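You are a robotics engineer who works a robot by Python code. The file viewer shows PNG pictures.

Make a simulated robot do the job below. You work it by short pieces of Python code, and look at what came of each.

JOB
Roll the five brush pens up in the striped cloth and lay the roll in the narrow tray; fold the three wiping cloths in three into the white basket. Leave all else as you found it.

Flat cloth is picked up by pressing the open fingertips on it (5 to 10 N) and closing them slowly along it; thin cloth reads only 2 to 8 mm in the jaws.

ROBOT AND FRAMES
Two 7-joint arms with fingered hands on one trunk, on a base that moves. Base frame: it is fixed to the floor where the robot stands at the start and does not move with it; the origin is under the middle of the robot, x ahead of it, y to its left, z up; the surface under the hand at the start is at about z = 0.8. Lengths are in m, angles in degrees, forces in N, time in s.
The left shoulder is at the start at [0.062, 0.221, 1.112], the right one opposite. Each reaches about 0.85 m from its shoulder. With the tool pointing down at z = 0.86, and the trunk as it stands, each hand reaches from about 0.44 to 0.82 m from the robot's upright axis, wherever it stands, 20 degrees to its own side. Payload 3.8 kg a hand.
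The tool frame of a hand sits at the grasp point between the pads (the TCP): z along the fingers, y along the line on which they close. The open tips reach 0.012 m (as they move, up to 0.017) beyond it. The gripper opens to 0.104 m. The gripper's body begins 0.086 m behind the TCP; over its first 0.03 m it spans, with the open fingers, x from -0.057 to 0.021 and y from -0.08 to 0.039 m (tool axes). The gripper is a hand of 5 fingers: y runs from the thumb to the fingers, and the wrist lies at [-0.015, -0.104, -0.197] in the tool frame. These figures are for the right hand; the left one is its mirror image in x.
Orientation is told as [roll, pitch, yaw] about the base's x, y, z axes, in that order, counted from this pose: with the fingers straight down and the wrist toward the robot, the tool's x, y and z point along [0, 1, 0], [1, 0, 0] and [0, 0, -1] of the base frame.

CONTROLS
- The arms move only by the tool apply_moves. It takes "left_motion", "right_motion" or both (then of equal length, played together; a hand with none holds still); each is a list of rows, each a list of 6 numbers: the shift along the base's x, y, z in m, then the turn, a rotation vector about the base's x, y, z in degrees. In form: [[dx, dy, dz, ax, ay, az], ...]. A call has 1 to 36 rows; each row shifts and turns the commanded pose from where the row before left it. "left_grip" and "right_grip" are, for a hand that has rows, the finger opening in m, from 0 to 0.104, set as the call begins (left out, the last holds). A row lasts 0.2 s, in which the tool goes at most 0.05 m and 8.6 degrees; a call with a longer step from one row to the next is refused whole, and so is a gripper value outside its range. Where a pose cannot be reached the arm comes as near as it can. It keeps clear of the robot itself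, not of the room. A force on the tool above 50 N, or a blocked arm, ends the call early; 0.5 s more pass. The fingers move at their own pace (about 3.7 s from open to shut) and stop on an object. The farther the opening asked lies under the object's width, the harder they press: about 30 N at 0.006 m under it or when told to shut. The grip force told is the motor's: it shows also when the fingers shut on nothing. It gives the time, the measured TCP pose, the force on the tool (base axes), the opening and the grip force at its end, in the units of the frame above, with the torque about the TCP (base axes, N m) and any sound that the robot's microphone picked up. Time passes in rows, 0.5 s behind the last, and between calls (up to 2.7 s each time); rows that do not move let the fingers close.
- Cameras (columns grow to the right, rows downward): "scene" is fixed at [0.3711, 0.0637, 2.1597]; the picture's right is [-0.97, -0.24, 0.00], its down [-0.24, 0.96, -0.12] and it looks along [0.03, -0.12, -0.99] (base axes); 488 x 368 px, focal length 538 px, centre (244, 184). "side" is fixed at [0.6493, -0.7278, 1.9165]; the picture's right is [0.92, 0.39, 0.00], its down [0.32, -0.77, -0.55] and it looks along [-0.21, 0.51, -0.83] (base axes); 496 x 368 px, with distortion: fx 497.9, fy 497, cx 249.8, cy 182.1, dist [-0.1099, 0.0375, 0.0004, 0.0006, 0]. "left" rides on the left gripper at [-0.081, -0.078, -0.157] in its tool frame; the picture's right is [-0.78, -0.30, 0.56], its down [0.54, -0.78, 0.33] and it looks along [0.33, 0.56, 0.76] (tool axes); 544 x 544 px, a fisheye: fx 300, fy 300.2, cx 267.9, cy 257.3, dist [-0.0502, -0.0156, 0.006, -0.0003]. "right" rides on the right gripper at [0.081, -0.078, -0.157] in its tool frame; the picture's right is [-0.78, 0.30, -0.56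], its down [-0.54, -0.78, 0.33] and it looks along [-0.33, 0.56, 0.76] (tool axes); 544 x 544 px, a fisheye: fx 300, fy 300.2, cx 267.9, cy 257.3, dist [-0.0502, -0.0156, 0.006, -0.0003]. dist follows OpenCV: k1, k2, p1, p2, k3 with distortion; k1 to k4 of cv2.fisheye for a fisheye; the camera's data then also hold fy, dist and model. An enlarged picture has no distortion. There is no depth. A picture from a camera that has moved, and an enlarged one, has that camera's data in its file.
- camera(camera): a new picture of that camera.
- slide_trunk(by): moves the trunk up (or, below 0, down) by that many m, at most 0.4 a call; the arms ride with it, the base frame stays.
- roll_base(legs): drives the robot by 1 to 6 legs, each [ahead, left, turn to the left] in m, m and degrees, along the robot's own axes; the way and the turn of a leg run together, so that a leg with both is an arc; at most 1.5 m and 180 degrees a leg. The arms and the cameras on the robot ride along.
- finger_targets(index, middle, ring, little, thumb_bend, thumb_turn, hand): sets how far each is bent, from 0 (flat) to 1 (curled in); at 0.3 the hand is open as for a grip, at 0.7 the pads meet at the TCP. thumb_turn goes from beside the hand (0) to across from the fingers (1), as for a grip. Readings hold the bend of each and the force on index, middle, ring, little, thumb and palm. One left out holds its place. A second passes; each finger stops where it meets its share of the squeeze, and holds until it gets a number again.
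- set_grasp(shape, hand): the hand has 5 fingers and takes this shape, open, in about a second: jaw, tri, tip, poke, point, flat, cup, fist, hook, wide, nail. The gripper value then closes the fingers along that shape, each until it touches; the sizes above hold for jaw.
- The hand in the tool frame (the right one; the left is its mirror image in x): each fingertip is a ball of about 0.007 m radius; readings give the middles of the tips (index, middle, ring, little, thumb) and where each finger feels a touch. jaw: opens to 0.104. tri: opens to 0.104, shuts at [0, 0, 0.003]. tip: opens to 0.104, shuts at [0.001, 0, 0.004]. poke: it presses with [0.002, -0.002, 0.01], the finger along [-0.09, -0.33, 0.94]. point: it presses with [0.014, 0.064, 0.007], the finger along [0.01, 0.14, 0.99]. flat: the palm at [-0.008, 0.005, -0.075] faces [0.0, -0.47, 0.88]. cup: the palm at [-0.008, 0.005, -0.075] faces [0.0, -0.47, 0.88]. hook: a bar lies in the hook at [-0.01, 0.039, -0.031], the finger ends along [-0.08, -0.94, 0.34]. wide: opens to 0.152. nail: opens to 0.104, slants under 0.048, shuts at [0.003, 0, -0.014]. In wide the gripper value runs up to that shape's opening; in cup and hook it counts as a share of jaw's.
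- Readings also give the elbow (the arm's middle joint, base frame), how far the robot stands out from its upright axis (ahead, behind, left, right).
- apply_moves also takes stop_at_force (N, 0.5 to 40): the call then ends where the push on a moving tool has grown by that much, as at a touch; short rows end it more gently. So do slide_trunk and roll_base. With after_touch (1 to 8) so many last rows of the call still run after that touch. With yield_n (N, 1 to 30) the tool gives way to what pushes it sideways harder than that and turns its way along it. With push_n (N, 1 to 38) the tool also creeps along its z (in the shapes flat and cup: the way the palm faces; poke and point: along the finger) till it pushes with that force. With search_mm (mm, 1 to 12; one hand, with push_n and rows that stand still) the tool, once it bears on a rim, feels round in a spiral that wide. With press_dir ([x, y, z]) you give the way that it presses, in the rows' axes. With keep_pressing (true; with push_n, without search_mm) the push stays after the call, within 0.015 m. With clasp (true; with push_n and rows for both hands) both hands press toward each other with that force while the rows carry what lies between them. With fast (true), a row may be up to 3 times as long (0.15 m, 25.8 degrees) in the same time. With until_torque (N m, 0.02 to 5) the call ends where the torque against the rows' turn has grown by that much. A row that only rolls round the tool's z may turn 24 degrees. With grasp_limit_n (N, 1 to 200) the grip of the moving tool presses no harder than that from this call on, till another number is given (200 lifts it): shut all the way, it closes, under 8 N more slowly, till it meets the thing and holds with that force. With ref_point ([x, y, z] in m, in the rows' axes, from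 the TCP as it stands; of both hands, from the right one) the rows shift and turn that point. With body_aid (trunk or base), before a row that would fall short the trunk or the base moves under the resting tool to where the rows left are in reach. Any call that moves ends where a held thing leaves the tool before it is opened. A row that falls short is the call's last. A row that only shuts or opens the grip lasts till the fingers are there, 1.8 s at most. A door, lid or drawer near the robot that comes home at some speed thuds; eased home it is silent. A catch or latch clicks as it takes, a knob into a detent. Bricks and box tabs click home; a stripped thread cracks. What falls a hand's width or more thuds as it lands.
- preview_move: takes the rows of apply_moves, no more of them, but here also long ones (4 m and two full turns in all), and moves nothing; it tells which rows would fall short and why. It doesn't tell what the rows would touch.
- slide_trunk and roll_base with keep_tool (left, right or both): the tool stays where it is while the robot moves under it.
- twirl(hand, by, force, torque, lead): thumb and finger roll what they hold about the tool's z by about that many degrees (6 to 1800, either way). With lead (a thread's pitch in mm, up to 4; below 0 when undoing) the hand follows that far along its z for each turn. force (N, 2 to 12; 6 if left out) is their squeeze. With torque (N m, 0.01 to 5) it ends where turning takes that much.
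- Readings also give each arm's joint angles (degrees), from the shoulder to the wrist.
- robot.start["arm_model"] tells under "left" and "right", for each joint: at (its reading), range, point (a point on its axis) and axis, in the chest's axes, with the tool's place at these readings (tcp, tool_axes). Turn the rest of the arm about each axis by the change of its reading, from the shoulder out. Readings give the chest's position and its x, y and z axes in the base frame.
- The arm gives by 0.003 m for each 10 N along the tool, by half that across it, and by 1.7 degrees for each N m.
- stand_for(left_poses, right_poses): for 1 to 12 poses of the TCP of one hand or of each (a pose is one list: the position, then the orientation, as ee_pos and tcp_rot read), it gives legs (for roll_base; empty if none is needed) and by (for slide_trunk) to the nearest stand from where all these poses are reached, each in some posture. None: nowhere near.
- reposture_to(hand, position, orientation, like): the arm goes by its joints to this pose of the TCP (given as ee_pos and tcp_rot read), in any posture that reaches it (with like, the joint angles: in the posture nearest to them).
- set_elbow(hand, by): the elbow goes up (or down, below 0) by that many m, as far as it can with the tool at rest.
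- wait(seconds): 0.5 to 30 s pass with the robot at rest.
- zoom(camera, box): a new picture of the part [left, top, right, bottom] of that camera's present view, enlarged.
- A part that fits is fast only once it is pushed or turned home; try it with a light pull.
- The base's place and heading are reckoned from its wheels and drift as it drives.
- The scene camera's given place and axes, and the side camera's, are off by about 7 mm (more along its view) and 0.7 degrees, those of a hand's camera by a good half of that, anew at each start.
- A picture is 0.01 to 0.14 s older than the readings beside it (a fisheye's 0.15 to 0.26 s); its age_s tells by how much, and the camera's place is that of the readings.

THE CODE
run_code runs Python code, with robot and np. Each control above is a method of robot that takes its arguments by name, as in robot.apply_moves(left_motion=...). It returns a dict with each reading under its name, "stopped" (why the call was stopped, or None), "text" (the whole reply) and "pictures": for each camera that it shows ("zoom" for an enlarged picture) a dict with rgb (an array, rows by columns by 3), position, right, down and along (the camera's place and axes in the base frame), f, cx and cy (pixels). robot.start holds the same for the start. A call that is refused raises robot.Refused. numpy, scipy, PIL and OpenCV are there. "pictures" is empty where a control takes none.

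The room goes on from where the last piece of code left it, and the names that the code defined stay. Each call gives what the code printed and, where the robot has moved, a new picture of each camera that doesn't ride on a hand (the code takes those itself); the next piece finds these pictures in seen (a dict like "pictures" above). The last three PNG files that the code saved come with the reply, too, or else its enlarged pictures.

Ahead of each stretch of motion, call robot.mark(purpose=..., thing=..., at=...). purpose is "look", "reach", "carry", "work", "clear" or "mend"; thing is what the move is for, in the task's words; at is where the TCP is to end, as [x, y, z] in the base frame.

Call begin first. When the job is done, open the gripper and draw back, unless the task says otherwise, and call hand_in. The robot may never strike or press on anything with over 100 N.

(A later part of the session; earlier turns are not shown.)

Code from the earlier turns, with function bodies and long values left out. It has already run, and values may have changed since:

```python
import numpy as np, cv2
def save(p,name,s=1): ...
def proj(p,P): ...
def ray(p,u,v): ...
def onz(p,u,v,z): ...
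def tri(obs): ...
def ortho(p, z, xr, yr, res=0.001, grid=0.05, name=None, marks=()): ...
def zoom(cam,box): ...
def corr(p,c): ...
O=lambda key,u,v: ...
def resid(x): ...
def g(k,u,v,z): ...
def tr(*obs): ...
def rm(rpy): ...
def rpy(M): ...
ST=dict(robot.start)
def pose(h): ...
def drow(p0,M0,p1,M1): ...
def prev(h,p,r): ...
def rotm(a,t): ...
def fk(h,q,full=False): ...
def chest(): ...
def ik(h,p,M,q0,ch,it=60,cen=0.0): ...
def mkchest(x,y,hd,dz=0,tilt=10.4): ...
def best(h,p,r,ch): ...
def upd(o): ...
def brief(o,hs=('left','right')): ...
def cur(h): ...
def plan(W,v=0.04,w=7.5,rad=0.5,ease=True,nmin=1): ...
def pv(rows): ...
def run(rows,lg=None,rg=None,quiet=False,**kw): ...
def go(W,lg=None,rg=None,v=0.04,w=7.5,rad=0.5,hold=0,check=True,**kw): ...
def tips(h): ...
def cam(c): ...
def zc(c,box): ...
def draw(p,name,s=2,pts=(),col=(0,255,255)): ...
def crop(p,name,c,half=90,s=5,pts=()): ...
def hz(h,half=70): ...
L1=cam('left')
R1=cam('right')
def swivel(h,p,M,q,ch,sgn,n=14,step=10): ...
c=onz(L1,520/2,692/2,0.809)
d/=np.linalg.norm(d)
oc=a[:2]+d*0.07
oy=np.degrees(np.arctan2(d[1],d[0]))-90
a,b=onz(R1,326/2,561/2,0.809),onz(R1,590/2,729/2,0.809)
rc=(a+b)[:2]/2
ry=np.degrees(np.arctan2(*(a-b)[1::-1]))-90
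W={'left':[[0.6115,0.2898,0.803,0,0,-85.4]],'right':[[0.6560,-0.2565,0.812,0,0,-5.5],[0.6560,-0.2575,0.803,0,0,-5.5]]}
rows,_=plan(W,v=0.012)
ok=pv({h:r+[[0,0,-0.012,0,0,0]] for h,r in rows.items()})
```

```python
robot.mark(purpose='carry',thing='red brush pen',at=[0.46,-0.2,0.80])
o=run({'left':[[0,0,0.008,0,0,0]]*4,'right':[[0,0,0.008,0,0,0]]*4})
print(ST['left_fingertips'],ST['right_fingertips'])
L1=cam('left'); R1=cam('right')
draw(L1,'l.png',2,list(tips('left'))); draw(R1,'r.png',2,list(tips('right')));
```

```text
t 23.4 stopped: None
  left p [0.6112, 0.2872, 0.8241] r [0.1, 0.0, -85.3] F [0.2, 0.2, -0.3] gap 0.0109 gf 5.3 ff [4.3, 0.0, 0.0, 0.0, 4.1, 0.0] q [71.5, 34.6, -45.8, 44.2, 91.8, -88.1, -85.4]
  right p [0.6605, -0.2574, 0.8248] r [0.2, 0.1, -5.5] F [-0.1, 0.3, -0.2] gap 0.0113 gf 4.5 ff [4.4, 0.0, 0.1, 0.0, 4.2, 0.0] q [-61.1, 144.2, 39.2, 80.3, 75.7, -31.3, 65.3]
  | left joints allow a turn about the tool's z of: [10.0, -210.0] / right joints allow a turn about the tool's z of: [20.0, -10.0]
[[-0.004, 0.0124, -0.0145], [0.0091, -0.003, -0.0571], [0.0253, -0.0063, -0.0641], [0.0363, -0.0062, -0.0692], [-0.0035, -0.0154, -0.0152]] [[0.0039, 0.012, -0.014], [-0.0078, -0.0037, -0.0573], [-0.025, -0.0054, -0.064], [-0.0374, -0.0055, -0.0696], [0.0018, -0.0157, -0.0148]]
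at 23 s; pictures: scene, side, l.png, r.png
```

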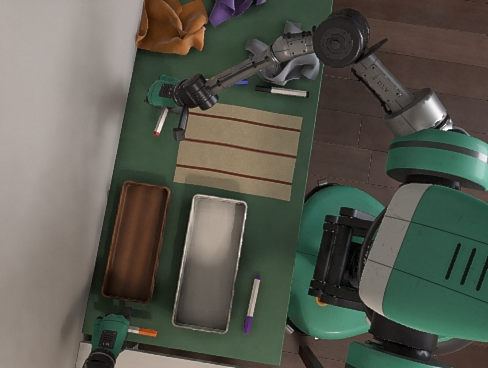

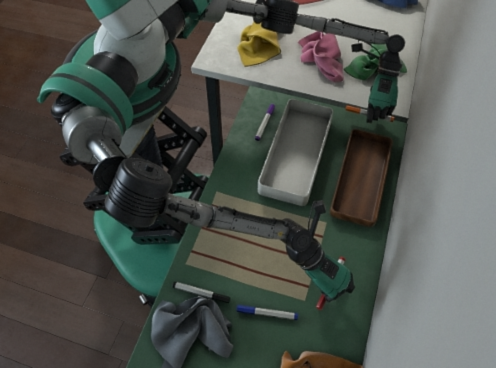

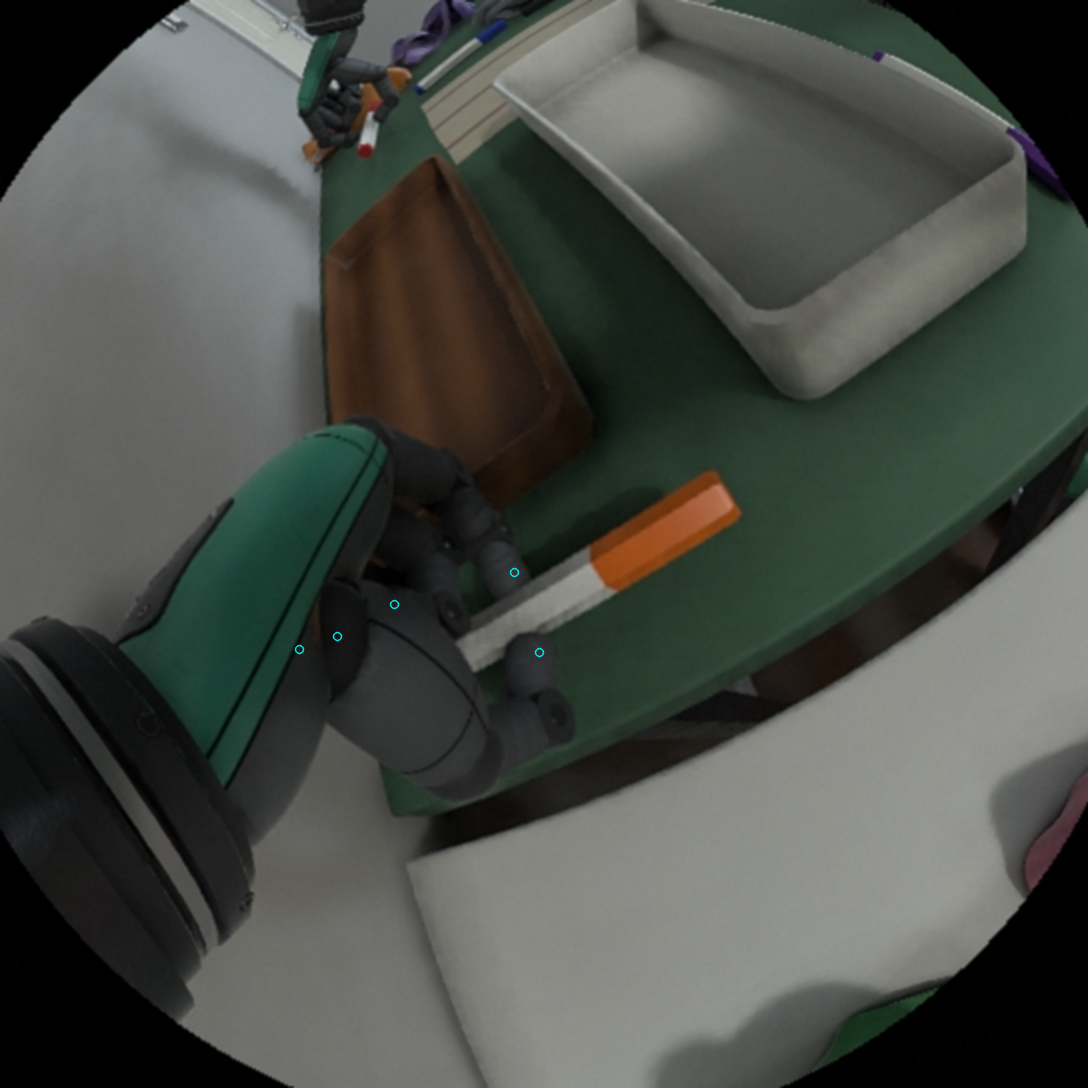

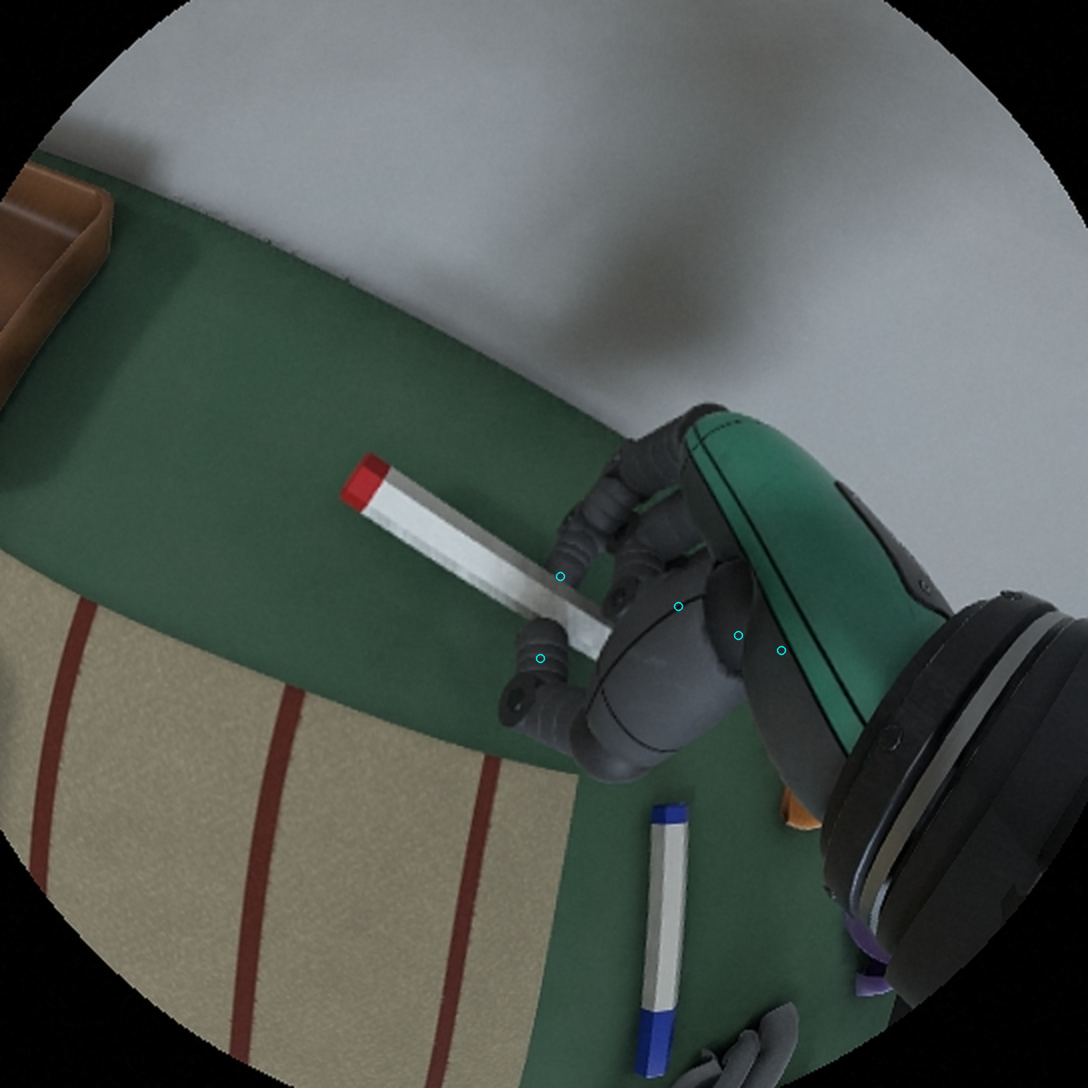

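```python
HD=4.6; U=np.array([np.cos(np.radians(HD)),np.sin(np.radians(HD)),0]); V=np.array([-U[1],U[0],0]); E0=np.array([0.310,-0.2127,0])
def cl(s,t=0,z=0): return E0+U*s+V*t+np.array([0,0,z])
p=cl(0.153)+[0.004,-0.007,0]
W={'right':[[0.63,-0.25,0.845,0,0,-4],[p[0]+0.01,p[1],0.84,0,0,HD],[p[0],p[1],0.803,0,0,HD]],
   'left':[[0.60,0.285,0.885,0,0,-82],[0.53,0.16,0.89,0,0,-35],[0.52,0.13,0.89,0,0,-25]]}
o=go(W,v=0.032,w=6.5)
R1=cam('right'); draw(R1,'r.png',2,[cl(0.153,t,0.808) for t in(-.11,-.07,0,.07,.11)])
zs=zc('scene',[165,85,315,210]); draw(zs,'z1.png',2,[cl(0.153,t,0.806) for t in(-.11,-.07,0,.07,.11)]);
```

```text
preview 12 rows: every row is in reach
t 26.3 stopped: None
  right p [0.4661, -0.2067, 0.8034] r [0.2, -0.1, 4.4] F [-0.3, 0.1, 0.2] gap 0.0113 gf 4.7 ff [4.4, 0.0, 0.0, 0.1, 4.1, 0.1] q [-51.9, 123.0, 32.6, 126.5, 35.7, -44.6, 91.3]
  left p [0.5202, 0.1295, 0.8901] r [0.1, -0.2, -24.9] F [0.1, 0.0, -0.3] gap 0.0109 gf 4.5 ff [4.4, 0.0, 0.1, 0.0, 4.0, 0.0] q [56.5, 49.1, -48.7, 116.2, 50.5, -73.9, 28.9]
  | left joints allow a turn about the tool's z of: [190.0, -140.0] / right joints allow a turn about the tool's z of: [80.0, -140.0]
at 26 s; pictures: scene, side, r.png, z1.png
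```

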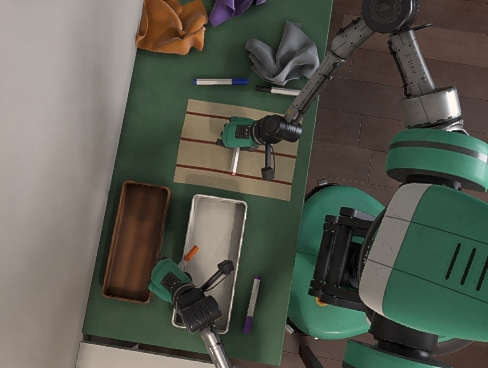

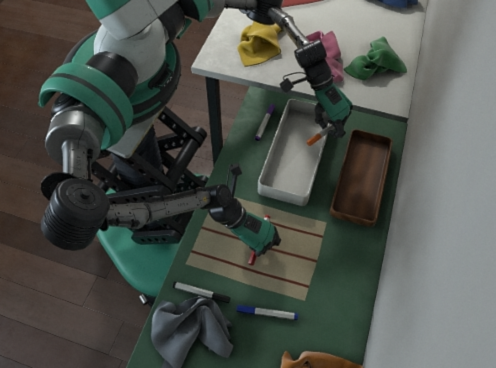

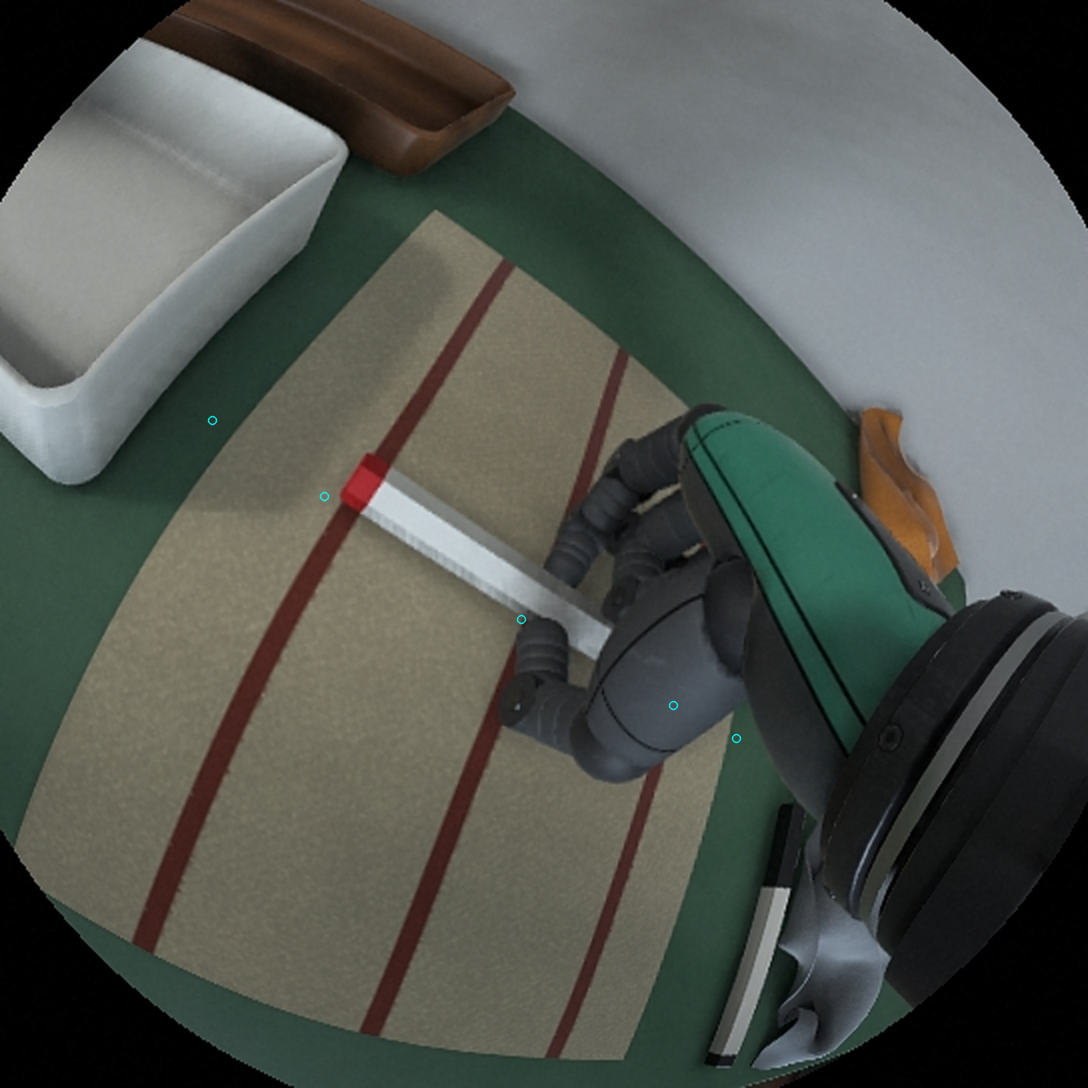

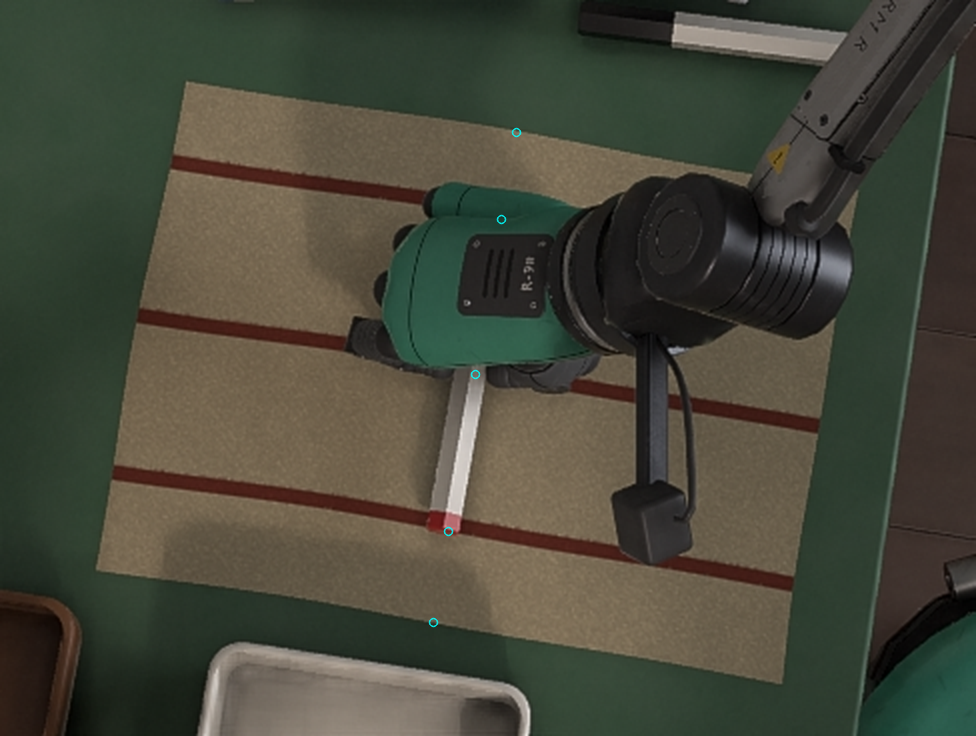

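```python
o=run({'right':[[0,0.001,-0.006,0,0,0]]})
robot.mark(purpose='clear',thing='red brush pen',at=[0.45,-0.3,0.93])
o=run({'right':[[0]*6]*2+[[0,0,0.008,0,0,0],[0,0,0.02,0,0,0]]},rg=0.028)
def jline(h,q0,q1,ch):
    T=[];E=[]
    for t in np.linspace(0,1,21):
        p,M,P,A=fk(h,np.array(q0)*(1-t)+np.array(q1)*t,True); T.append(ch[0]+ch[1]@p); E.append(ch[0]+ch[1]@P[3])
    T=np.array(T); d=T[-1]-T[0]; s=np.clip((T-T[0])@d/max(1e-9,d@d),0,1); dev=np.linalg.norm(T-(T[0]+s[:,None]*d),axis=1)
    return T,np.array(E),dev.max()
ch=chest(); qn=np.array(ST['right_joint angles'])
for ps,rs in [([0.45,-0.30,0.93],[0,0,40]),([0.42,-0.36,0.95],[0,0,80]),([0.45,-0.40,0.95],[0,0,100])]:
    qa=qn.copy(); c0=cur('right')
    for t in np.linspace(0,1,12): qa,e,a=ik('right',c0[:3]*(1-t)+np.array(ps)*t,rm(c0[3:]*(1-t)+np.array(rs)*t),qa,ch)
    for pe,re in [([0.53,-0.36,0.93],[0,0,104]),([0.42,-0.37,0.93],[0,0,97])]:
        for q0 in ([20,60,-40,110,40,-40,0],[50,50,-50,100,60,-70,-30]):
            qb,e2,a2=ik('right',pe,rm(re),q0,ch,cen=0.3)
            T,E,dev=jline('right',qa,qb,ch); print(ps,np.round(qa),round(e,3),'->',pe,np.round(qb),round(e2,3),'dev %.3f'%dev,'min',T.min(0),'max',T.max(0))
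```

```text
t 26.8 stopped: None
  right p [0.4663, -0.2061, 0.7971] r [0.2, 0.0, 4.5] F [-0.2, 0.1, 0.2] gap 0.0113 gf 4.8 ff [4.4, 0.1, 0.1, 0.0, 4.1, 0.1] q [-53.4, 123.5, 33.0, 126.0, 34.5, -44.6, 92.3]
  | right joints allow a turn about the tool's z of: [70.0, -140.0]
t 29.0 stopped: None
  right p [0.4662, -0.2065, 0.8248] r [0.3, 0.0, 4.4] F [-0.4, 0.1, 0.1] gap 0.0273 gf 0.1 ff [0.0, 0.1, 0.0, 0.1, 0.0, 0.0] q [-47.4, 122.1, 31.9, 128.2, 40.4, -45.2, 88.0]
  | right joints allow a turn about the tool's z of: [90.0, -40.0]
[0.45, -0.3, 0.93] [ 12. 102.  -9. 121. 107. -43. -16.] 0.0 -> [0.53, -0.36, 0.93] [  78.   53.  -53.   61.  107. -106.  -93.] 0.0 dev 0.064 min [ 0.45   -0.4022  0.9002] max [ 0.53   -0.3     0.9306]
[0.45, -0.3, 0.93] [ 12. 102.  -9. 121. 107. -43. -16.] 0.0 -> [0.53, -0.36, 0.93] [  79.   53.  -54.   61.  107. -106.  -93.] 0.0 dev 0.064 min [ 0.45  -0.402  0.9  ] max [ 0.53   -0.3     0.9306]
[0.45, -0.3, 0.93] [ 12. 102.  -9. 121. 107. -43. -16.] 0.0 -> [0.42, -0.37, 0.93] [ 46.  78. -30.  95. 118. -94. -82.] 0.0 dev 0.012 min [ 0.42   -0.3714  0.9245] max [ 0.45 -0.3   0.93]
[0.45, -0.3, 0.93] [ 12. 102.  -9. 121. 107. -43. -16.] 0.0 -> [0.42, -0.37, 0.93] [ 48.  78. -32.  95. 118. -94. -82.] 0.0 dev 0.012 min [ 0.42   -0.3715  0.924 ] max [ 0.45 -0.3   0.93]
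[0.42, -0.36, 0.95] [ 23.  83.  -7. 102. 119. -83. -66.] 0.0 -> [0.53, -0.36, 0.93] [  78.   53.  -53.   61.  107. -106.  -93.] 0.0 dev 0.030 min [ 0.42   -0.3812  0.914 ] max [ 0.53   -0.3599  0.95  ]
[0.42, -0.36, 0.95] [ 23.  83.  -7. 102. 119. -83. -66.] 0.0 -> [0.53, -0.36, 0.93] [  79.   53.  -54.   61.  107. -106.  -93.] 0.0 dev 0.030 min [ 0.42   -0.3809  0.9139] max [ 0.53   -0.3599  0.95  ]
[0.42, -0.36, 0.95] [ 23.  83.  -7. 102. 119. -83. -66.] 0.0 -> [0.42, -0.37, 0.93] [ 46.  78. -30.  95. 118. -94. -82.] 0.0 dev 0.001 min [ 0.419 -0.37   0.93 ] max [ 0.42   -0.3599  0.95  ]
[0.42, -0.36, 0.95] [ 23.  83.  -7. 102. 119. -83. -66.] 0.0 -> [0.42, -0.37, 0.93] [ 48.  78. -32.  95. 118. -94. -82.] 0.0 dev 0.001 min [ 0.4191 -0.37    0.93  ] max [ 0.42   -0.3599  0.95  ]
[0.45, -0.4, 0.95] [ -33.  113.   29.   81.  146.  -85. -103.] 0.0 -> [0.53, -0.36, 0.93] [  78.   53.  -53.   61.  107. -106.  -93.] 0.0 dev 0.132 min [ 0.3979 -0.5183  0.8802] max [ 0.53   -0.36    0.9589]
[0.45, -0.4, 0.95] [ -33.  113.   29.   81.  146.  -85. -103.] 0.0 -> [0.53, -0.36, 0.93] [  79.   53.  -54.   61.  107. -106.  -93.] 0.0 dev 0.132 min [ 0.3979 -0.5182  0.8801] max [ 0.53   -0.36    0.9588]
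[0.45, -0.4, 0.95] [ -33.  113.   29.   81.  146.  -85. -103.] 0.0 -> [0.42, -0.37, 0.93] [ 46.  78. -30.  95. 118. -94. -82.] 0.0 dev 0.075 min [ 0.3933 -0.4536  0.9271] max [ 0.45  -0.37   0.957]
[0.45, -0.4, 0.95] [ -33.  113.   29.   81.  146.  -85. -103.] 0.0 -> [0.42, -0.37, 0.93] [ 48.  78. -32.  95. 118. -94. -82.] 0.0 dev 0.076 min [ 0.3934 -0.4541  0.9271] max [ 0.45   -0.37    0.9572]
at 29 s; pictures: scene, side
```

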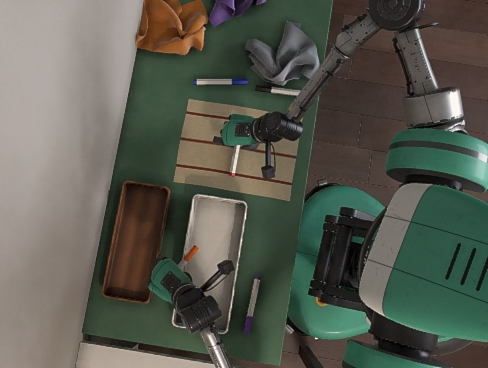

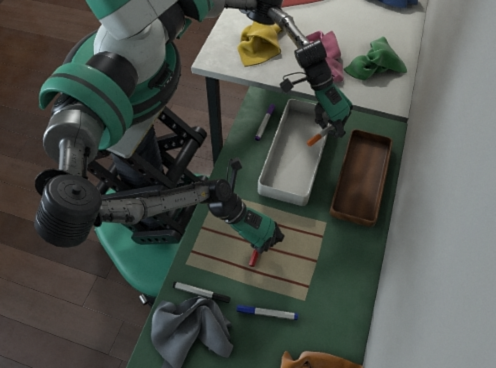

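```python
robot.mark(purpose='carry',thing='orange brush pen',at=[0.447,-0.204,0.803])
p=cl(0.135)+[0.0015,-0.002,0]
W={'right':[[0.44,-0.25,0.895,0,0,22],[0.41,-0.345,0.915,0,0,72],[0.53,-0.362,0.88,0,0,102],[0.549,-0.364,0.835,0,0,104]],
   'left':[[0.51,0.11,0.89,0,0,-20],[0.48,0.0,0.89,0,0,-8],[p[0],p[1]+0.02,0.87,0,0,2],[p[0],p[1],0.815,0,0,HD]]}
o=go(W,v=0.036,w=7)
L1=cam('left');R1=cam('right'); draw(R1,'r.png',2); draw(L1,'l.png',2)
zs=zc('scene',[165,85,315,210]); draw(zs,'z1.png',2,[cl(0.135,t,0.822) for t in(-.07,0,.07)]);
```

```text
preview 18 rows: every row is in reach
t 33.2 stopped: None
  right p [0.5492, -0.3633, 0.8358] r [-0.3, 0.1, 104.4] F [-0.5, 0.3, 0.0] gap 0.0273 gf 0.1 ff [0.0, 0.0, 0.0, 0.0, 0.1, 0.1] q [67.6, 41.4, -38.3, 47.0, 88.9, -105.1, -104.8]
  left p [0.4461, -0.2042, 0.8151] r [-0.1, 0.0, 4.7] F [0.1, 0.1, -0.4] gap 0.0105 gf 5.6 ff [5.3, 0.1, 0.0, 0.0, 4.9, 0.0] q [72.6, -12.3, -86.5, 77.8, 25.7, -94.3, 90.8]
  | left joints allow a turn about the tool's z of: [140.0, -20.0] / right joints allow a turn about the tool's z of: [270.0, -30.0]
at 33 s; pictures: scene, side, r.png, l.png, z1.png
```

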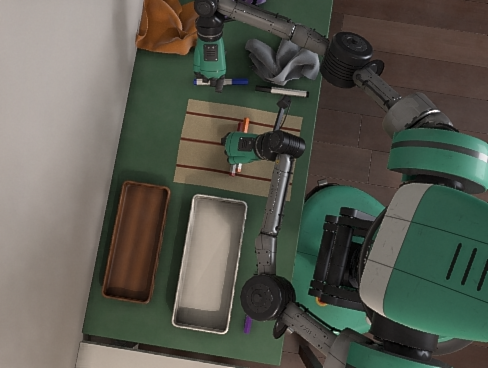

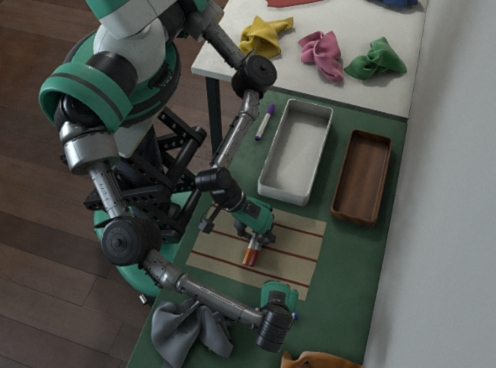

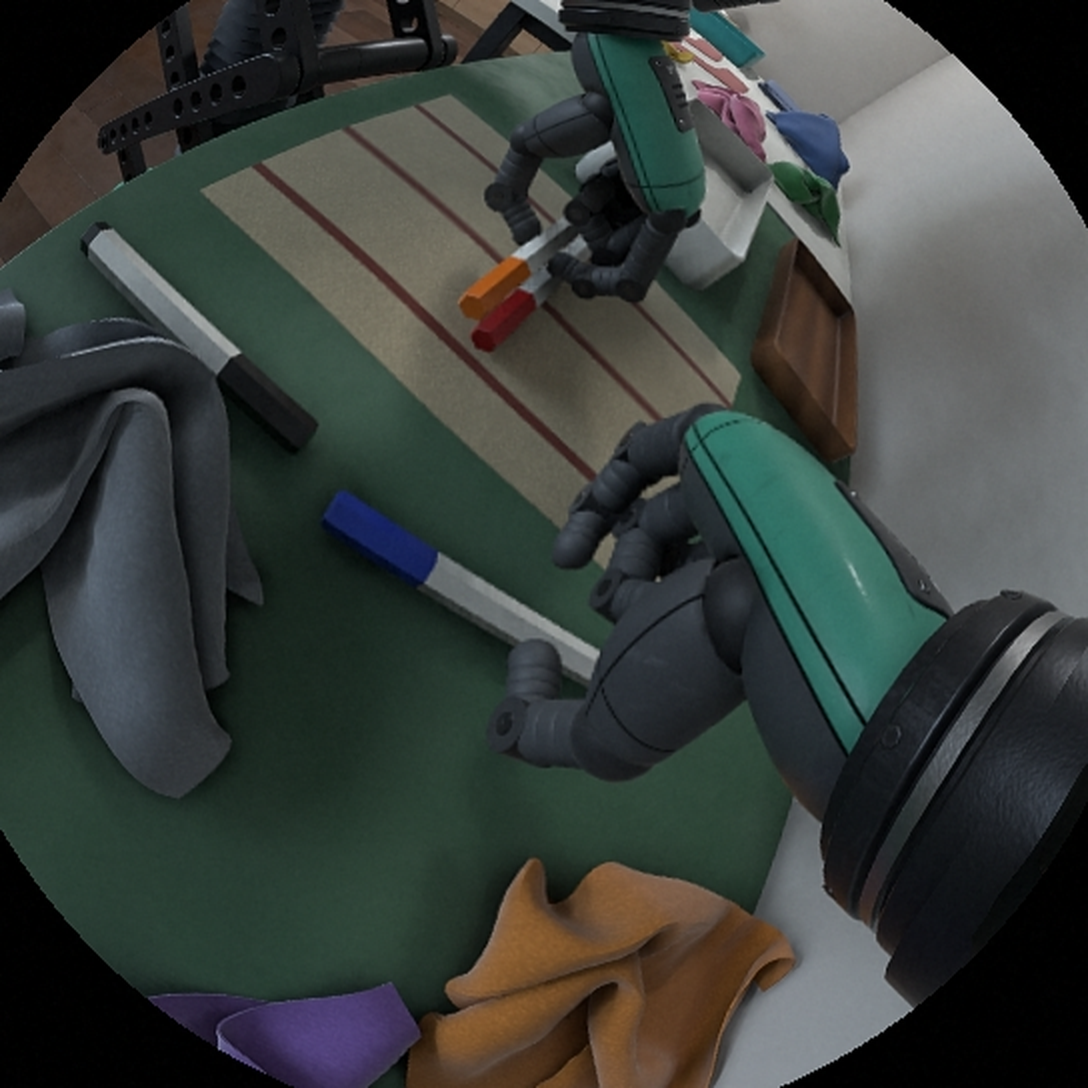

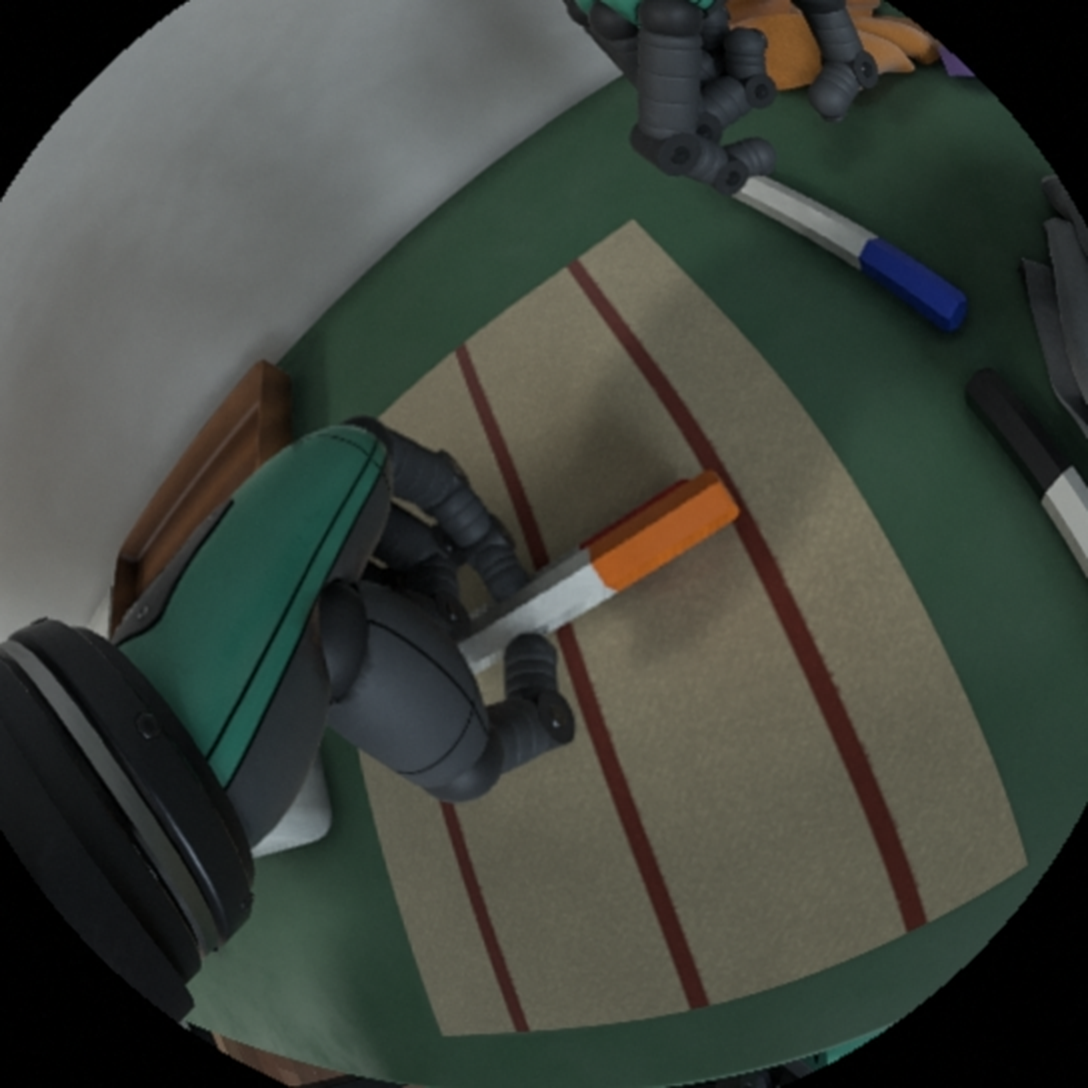

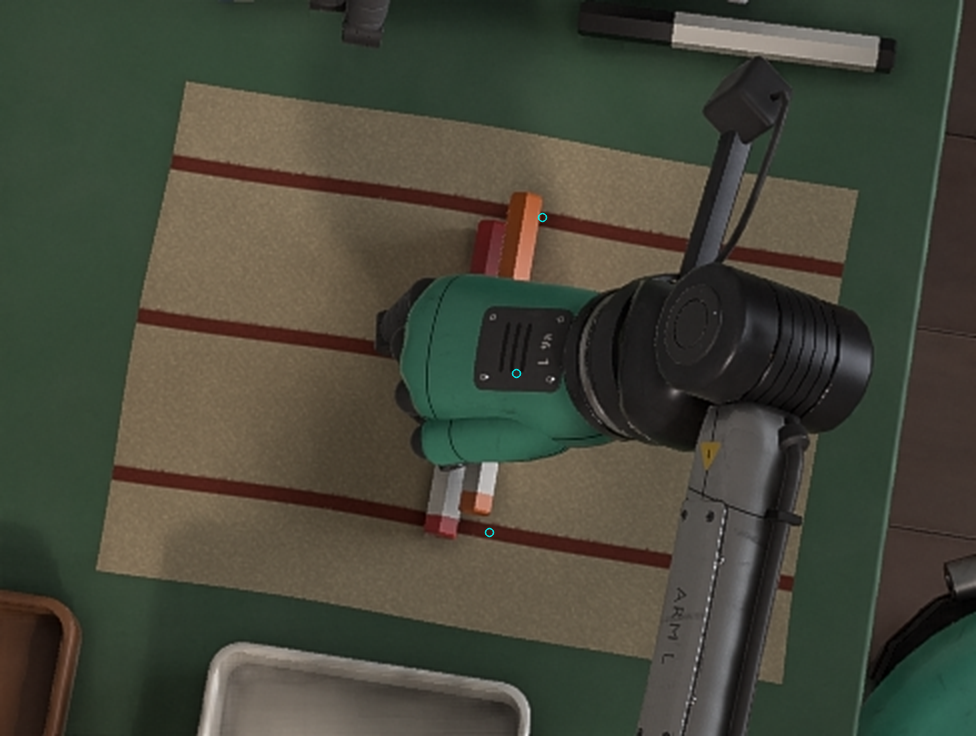

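```python
def pen_target(h,pic,end,far,s=2):
    a=onz(pic,end[0]/s,end[1]/s,0.809); c=onz(pic,far[0]/s,far[1]/s,0.809); d=(c-a); d/=np.linalg.norm(d); m=a+d*0.069
    y0=cur(h)[5]; yw=np.degrees(np.arctan2(d[1],d[0]))+90; yw=(yw-y0+90)%180-90+y0
    M=rm([0,0,yw]); t=m+M[:,1]*0.003-M[:,0]*(0.003 if h=='right' else -0.003); return t[:2],yw
t,yw=pen_target('right',R1,(331,509),(590,667)); print(t,yw)
c=cur('left')
W={'right':[[t[0],t[1],0.815,0,0,yw],[t[0],t[1],0.799,0,0,yw]],'left':[[c[0]-0.004,c[1]+0.0105,0.814,0,0,HD],[c[0]-0.004,c[1]+0.0105,0.8115,0,0,HD]]}
o=go(W,v=0.012)
o=run({'left':[[0]*6]*2},lg=0.028)
draw(hz('right',100),'r.png',1.5); R1=cam('right'); draw(R1,'r2.png',2)
zs=zc('scene',[165,85,315,210]); draw(zs,'z1.png',2);
```

```text
[ 0.5464 -0.3509] 104.60682152536452
preview 5 rows: every row is in reach
t 34.5 stopped: None
  right p [0.5461, -0.3514, 0.7981] r [0.3, -0.4, 104.3] F [-0.2, -0.1, 0.2] gap 0.0273 gf 0.0 ff [0.0, 0.1, 0.1, 0.1, 0.0, 0.0] q [64.5, 39.5, -38.5, 45.5, 88.2, -101.9, -106.4]
  left p [0.4415, -0.1933, 0.8113] r [-0.1, 0.0, 4.6] F [0.2, 0.1, -0.2] gap 0.0105 gf 5.1 ff [5.3, 0.0, 0.1, 0.0, 4.9, 0.0] q [71.9, -10.0, -86.8, 81.2, 25.2, -95.1, 91.4]
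  | left joints allow a turn about the tool's z of: [150.0, -30.0] / right joints allow a turn about the tool's z of: [190.0, -30.0]
t 36.2 stopped: None
  left p [0.4415, -0.1935, 0.8115] r [-0.1, 0.0, 4.6] F [0.2, 0.0, 0.0] gap 0.0273 gf 0.1 ff [0.1, 0.1, 0.0, 0.0, 0.1, 0.0] q [71.9, -10.0, -86.8, 81.2, 25.2, -95.1, 91.4]
  | left joints allow a turn about the tool's z of: [150.0, -30.0]
at 36 s; pictures: scene, side, r.png, r2.png, z1.png
```

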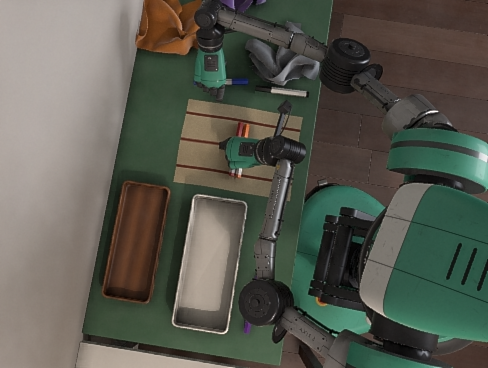

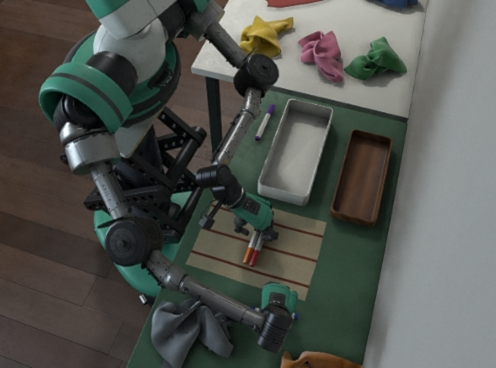

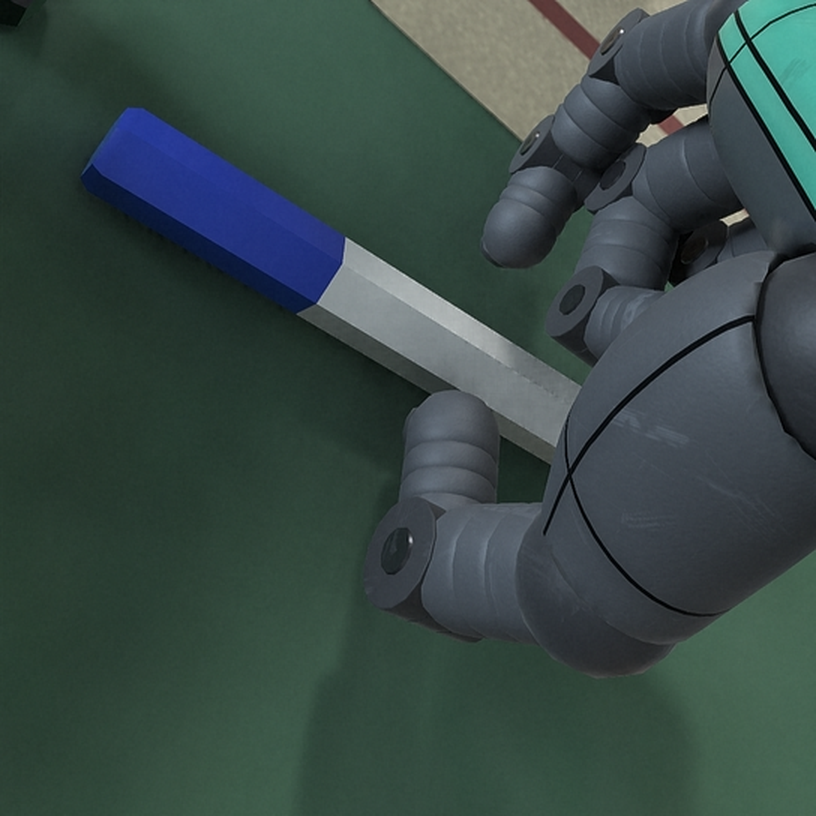

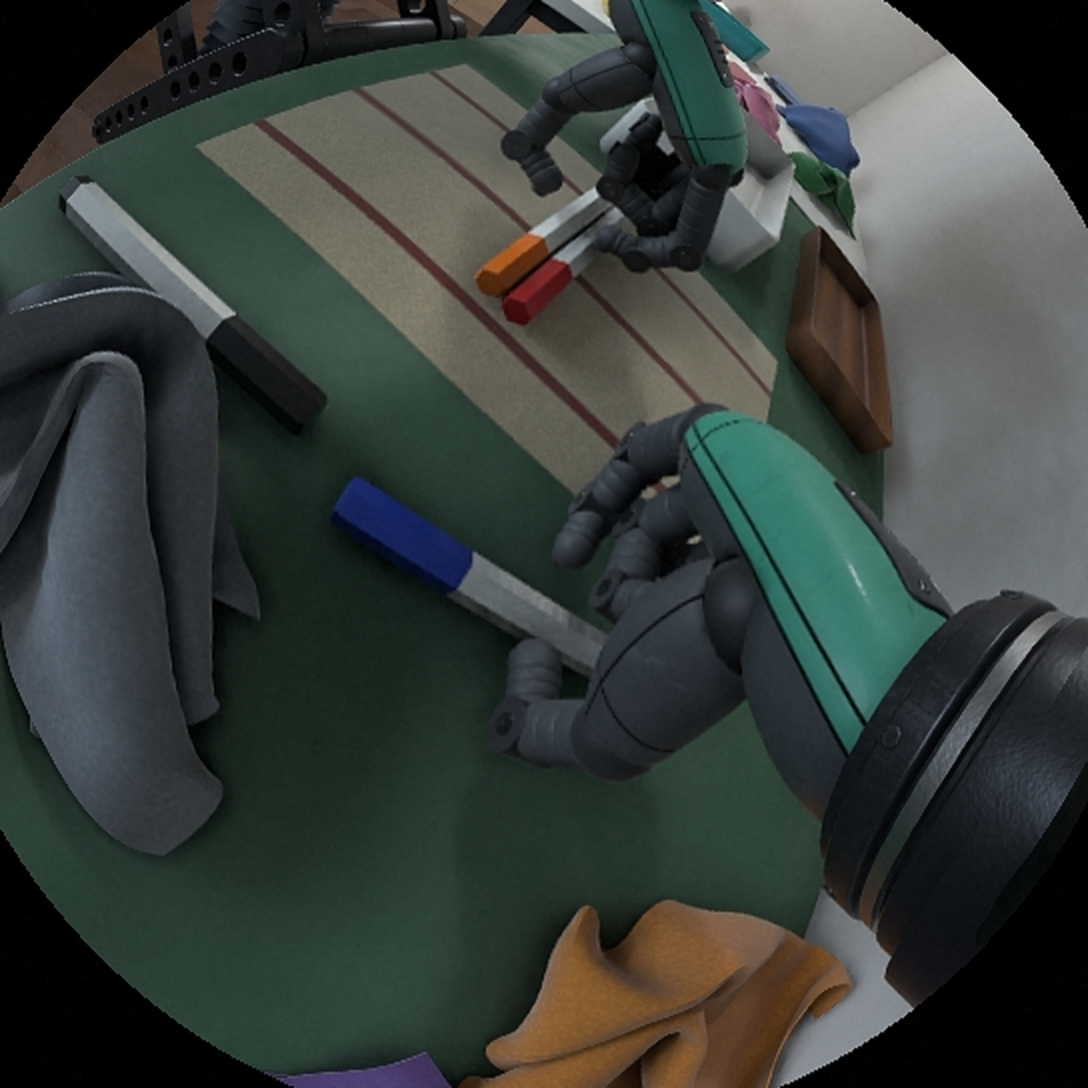

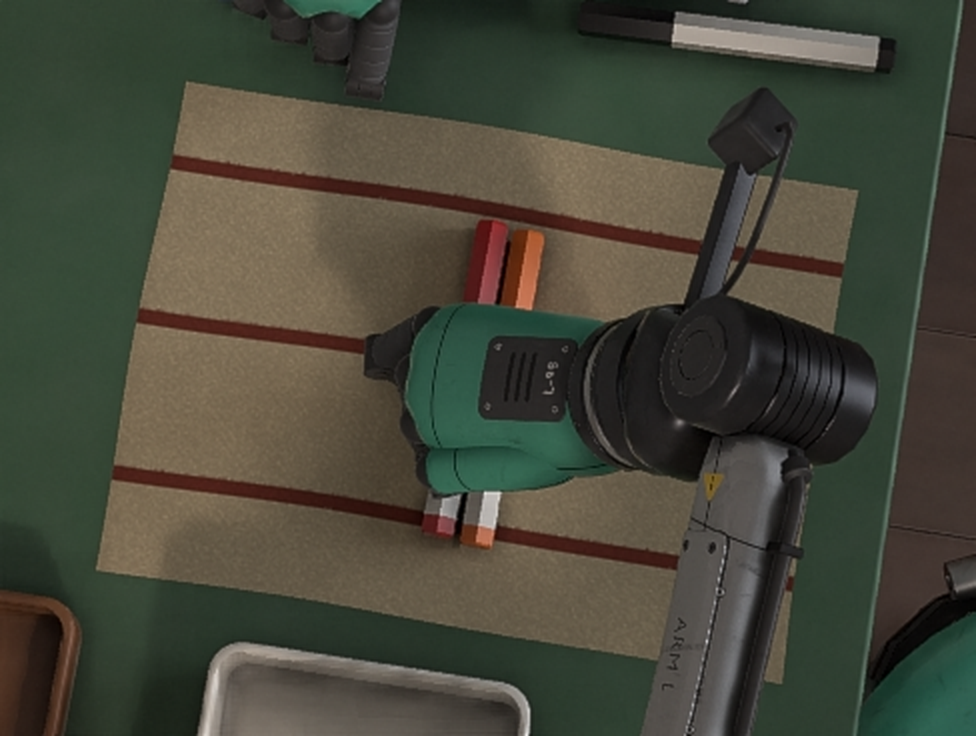

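```python
robot.mark(purpose='reach',thing='blue brush pen',at=[0.547,-0.355,0.793])
def nail_grab(h,shift=0.0,dz=-0.002):
    M=pose(h)[1]; d=M[:,1]*shift
    o=run({h:[[d[0],d[1],dz,0,0,0]]+[[0]*6]*4},push_n=3)
    n=0
    while ST[h+'_ft_force'][2]<1.8 and n<3:
        o=run({h:[[0]*6]*4},push_n=3); n+=1
    return run({h:[[0]*6]*5},push_n=3,grasp_limit_n=5,**{('lg' if h=='left' else 'rg'):0.0})
o=nail_grab('right',-0.004)
draw(hz('right',100),'r.png',1.5);
```

```text
t 37.6 stopped: None
  right p [0.5473, -0.3554, 0.791] r [0.2, -0.4, 104.3] F [-0.4, -0.1, 1.0] gap 0.0273 gf 0.0 ff [1.0, 0.0, 0.0, 0.1, 0.1, 0.0] q [65.1, 38.6, -38.9, 42.6, 87.5, -101.6, -108.5]
  | right joints allow a turn about the tool's z of: [280.0, -20.0]
t 38.6 stopped: None
  right p [0.5475, -0.3553, 0.7907] r [0.2, -0.4, 104.3] F [-1.2, -0.2, 2.8] gap 0.0277 gf 0.0 ff [2.6, 0.1, 0.0, 0.0, 0.0, 0.0] q [65.2, 38.5, -38.9, 42.3, 87.5, -101.6, -108.6]
  | right joints allow a turn about the tool's z of: [280.0, -20.0]
t 40.6 stopped: None
  right p [0.547, -0.3549, 0.7906] r [0.2, -0.4, 104.2] F [0.1, -0.1, 3.5] gap 0.0113 gf 5.0 ff [7.7, 0.0, 0.0, 0.0, 5.5, 0.0] q [64.9, 38.7, -38.8, 42.8, 87.5, -101.5, -108.4]
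  | right joints allow a turn about the tool's z of: [280.0, -20.0]
at 41 s; pictures: scene, side, r.png
```

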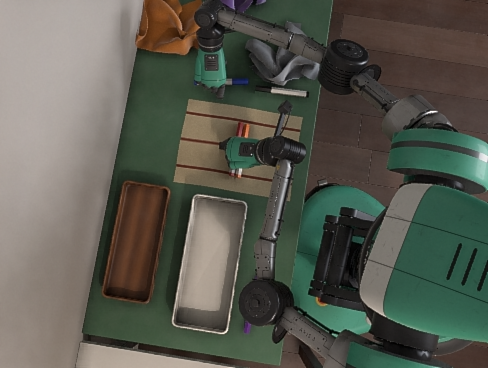

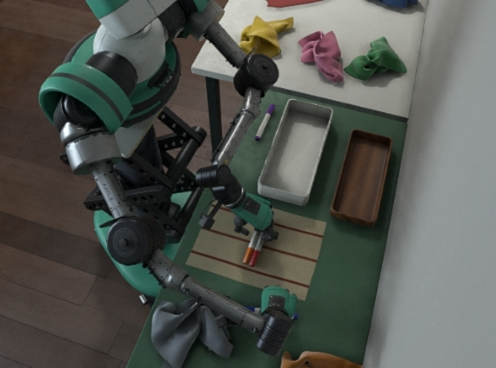

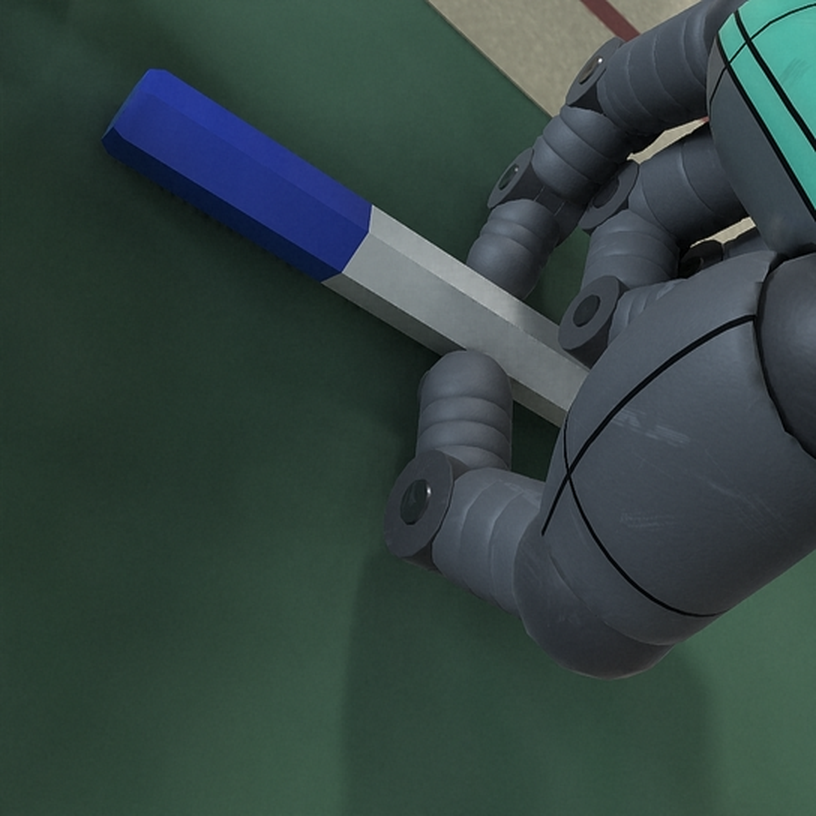

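```python
robot.mark(purpose='carry',thing='blue brush pen',at=[0.428,-0.205,0.811])
p=cl(0.117)+[0.001,-0.003,0]
cR=cur('right'); cL=cur('left')
W={'right':[cR+[0,0,0.055,0,0,0],[0.50,-0.33,0.85,0,0,72],[0.44,-0.235,0.85,0,0,18],[p[0],p[1],0.816,0,0,HD]],
   'left':[cL+[0,0.01,0.075,0,0,0],[0.44,-0.02,0.89,0,0,3],[0.44,0.12,0.89,0,0,2],[0.44,0.15,0.89,0,0,2]]}
rows,_=plan(W,v=0.036,w=7)
rows={'right':[[0,0,0.008,0,0,0]]+rows['right'],'left':[[0,0,0.008,0,0,0]]+rows['left']}
for h in rows: rows[h][1][2]-=0.008
if pv(rows):
    o=run(rows)
    zs=zc('scene',[165,85,315,210]); draw(zs,'z1.png',2,[cl(0.117,t,0.822) for t in(-.07,0,.07)]); R1=cam('right'); draw(R1,'r.png',2)
```

```text
preview 19 rows: every row is in reach
t 44.8 stopped: None
  right p [0.427, -0.2064, 0.8147] r [-0.1, 0.2, 4.7] F [-0.1, 0.1, 0.1] gap 0.0109 gf 5.3 ff [4.7, 0.1, 0.1, 0.0, 4.2, 0.0] q [17.1, 61.4, -27.8, 134.9, 30.0, -72.8, 49.3]
  left p [0.4405, 0.1497, 0.8903] r [-0.1, 0.1, 2.0] F [0.2, -0.4, -0.1] gap 0.0273 gf 0.0 ff [0.1, 0.1, 0.1, 0.0, 0.0, 0.0] q [81.9, 62.4, -81.4, 135.9, 43.9, -81.6, 77.2]
  | left joints allow a turn about the tool's z of: [240.0, -90.0] / right joints allow a turn about the tool's z of: [50.0, -230.0]
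at 45 s; pictures: scene, side, z1.png, r.png
```

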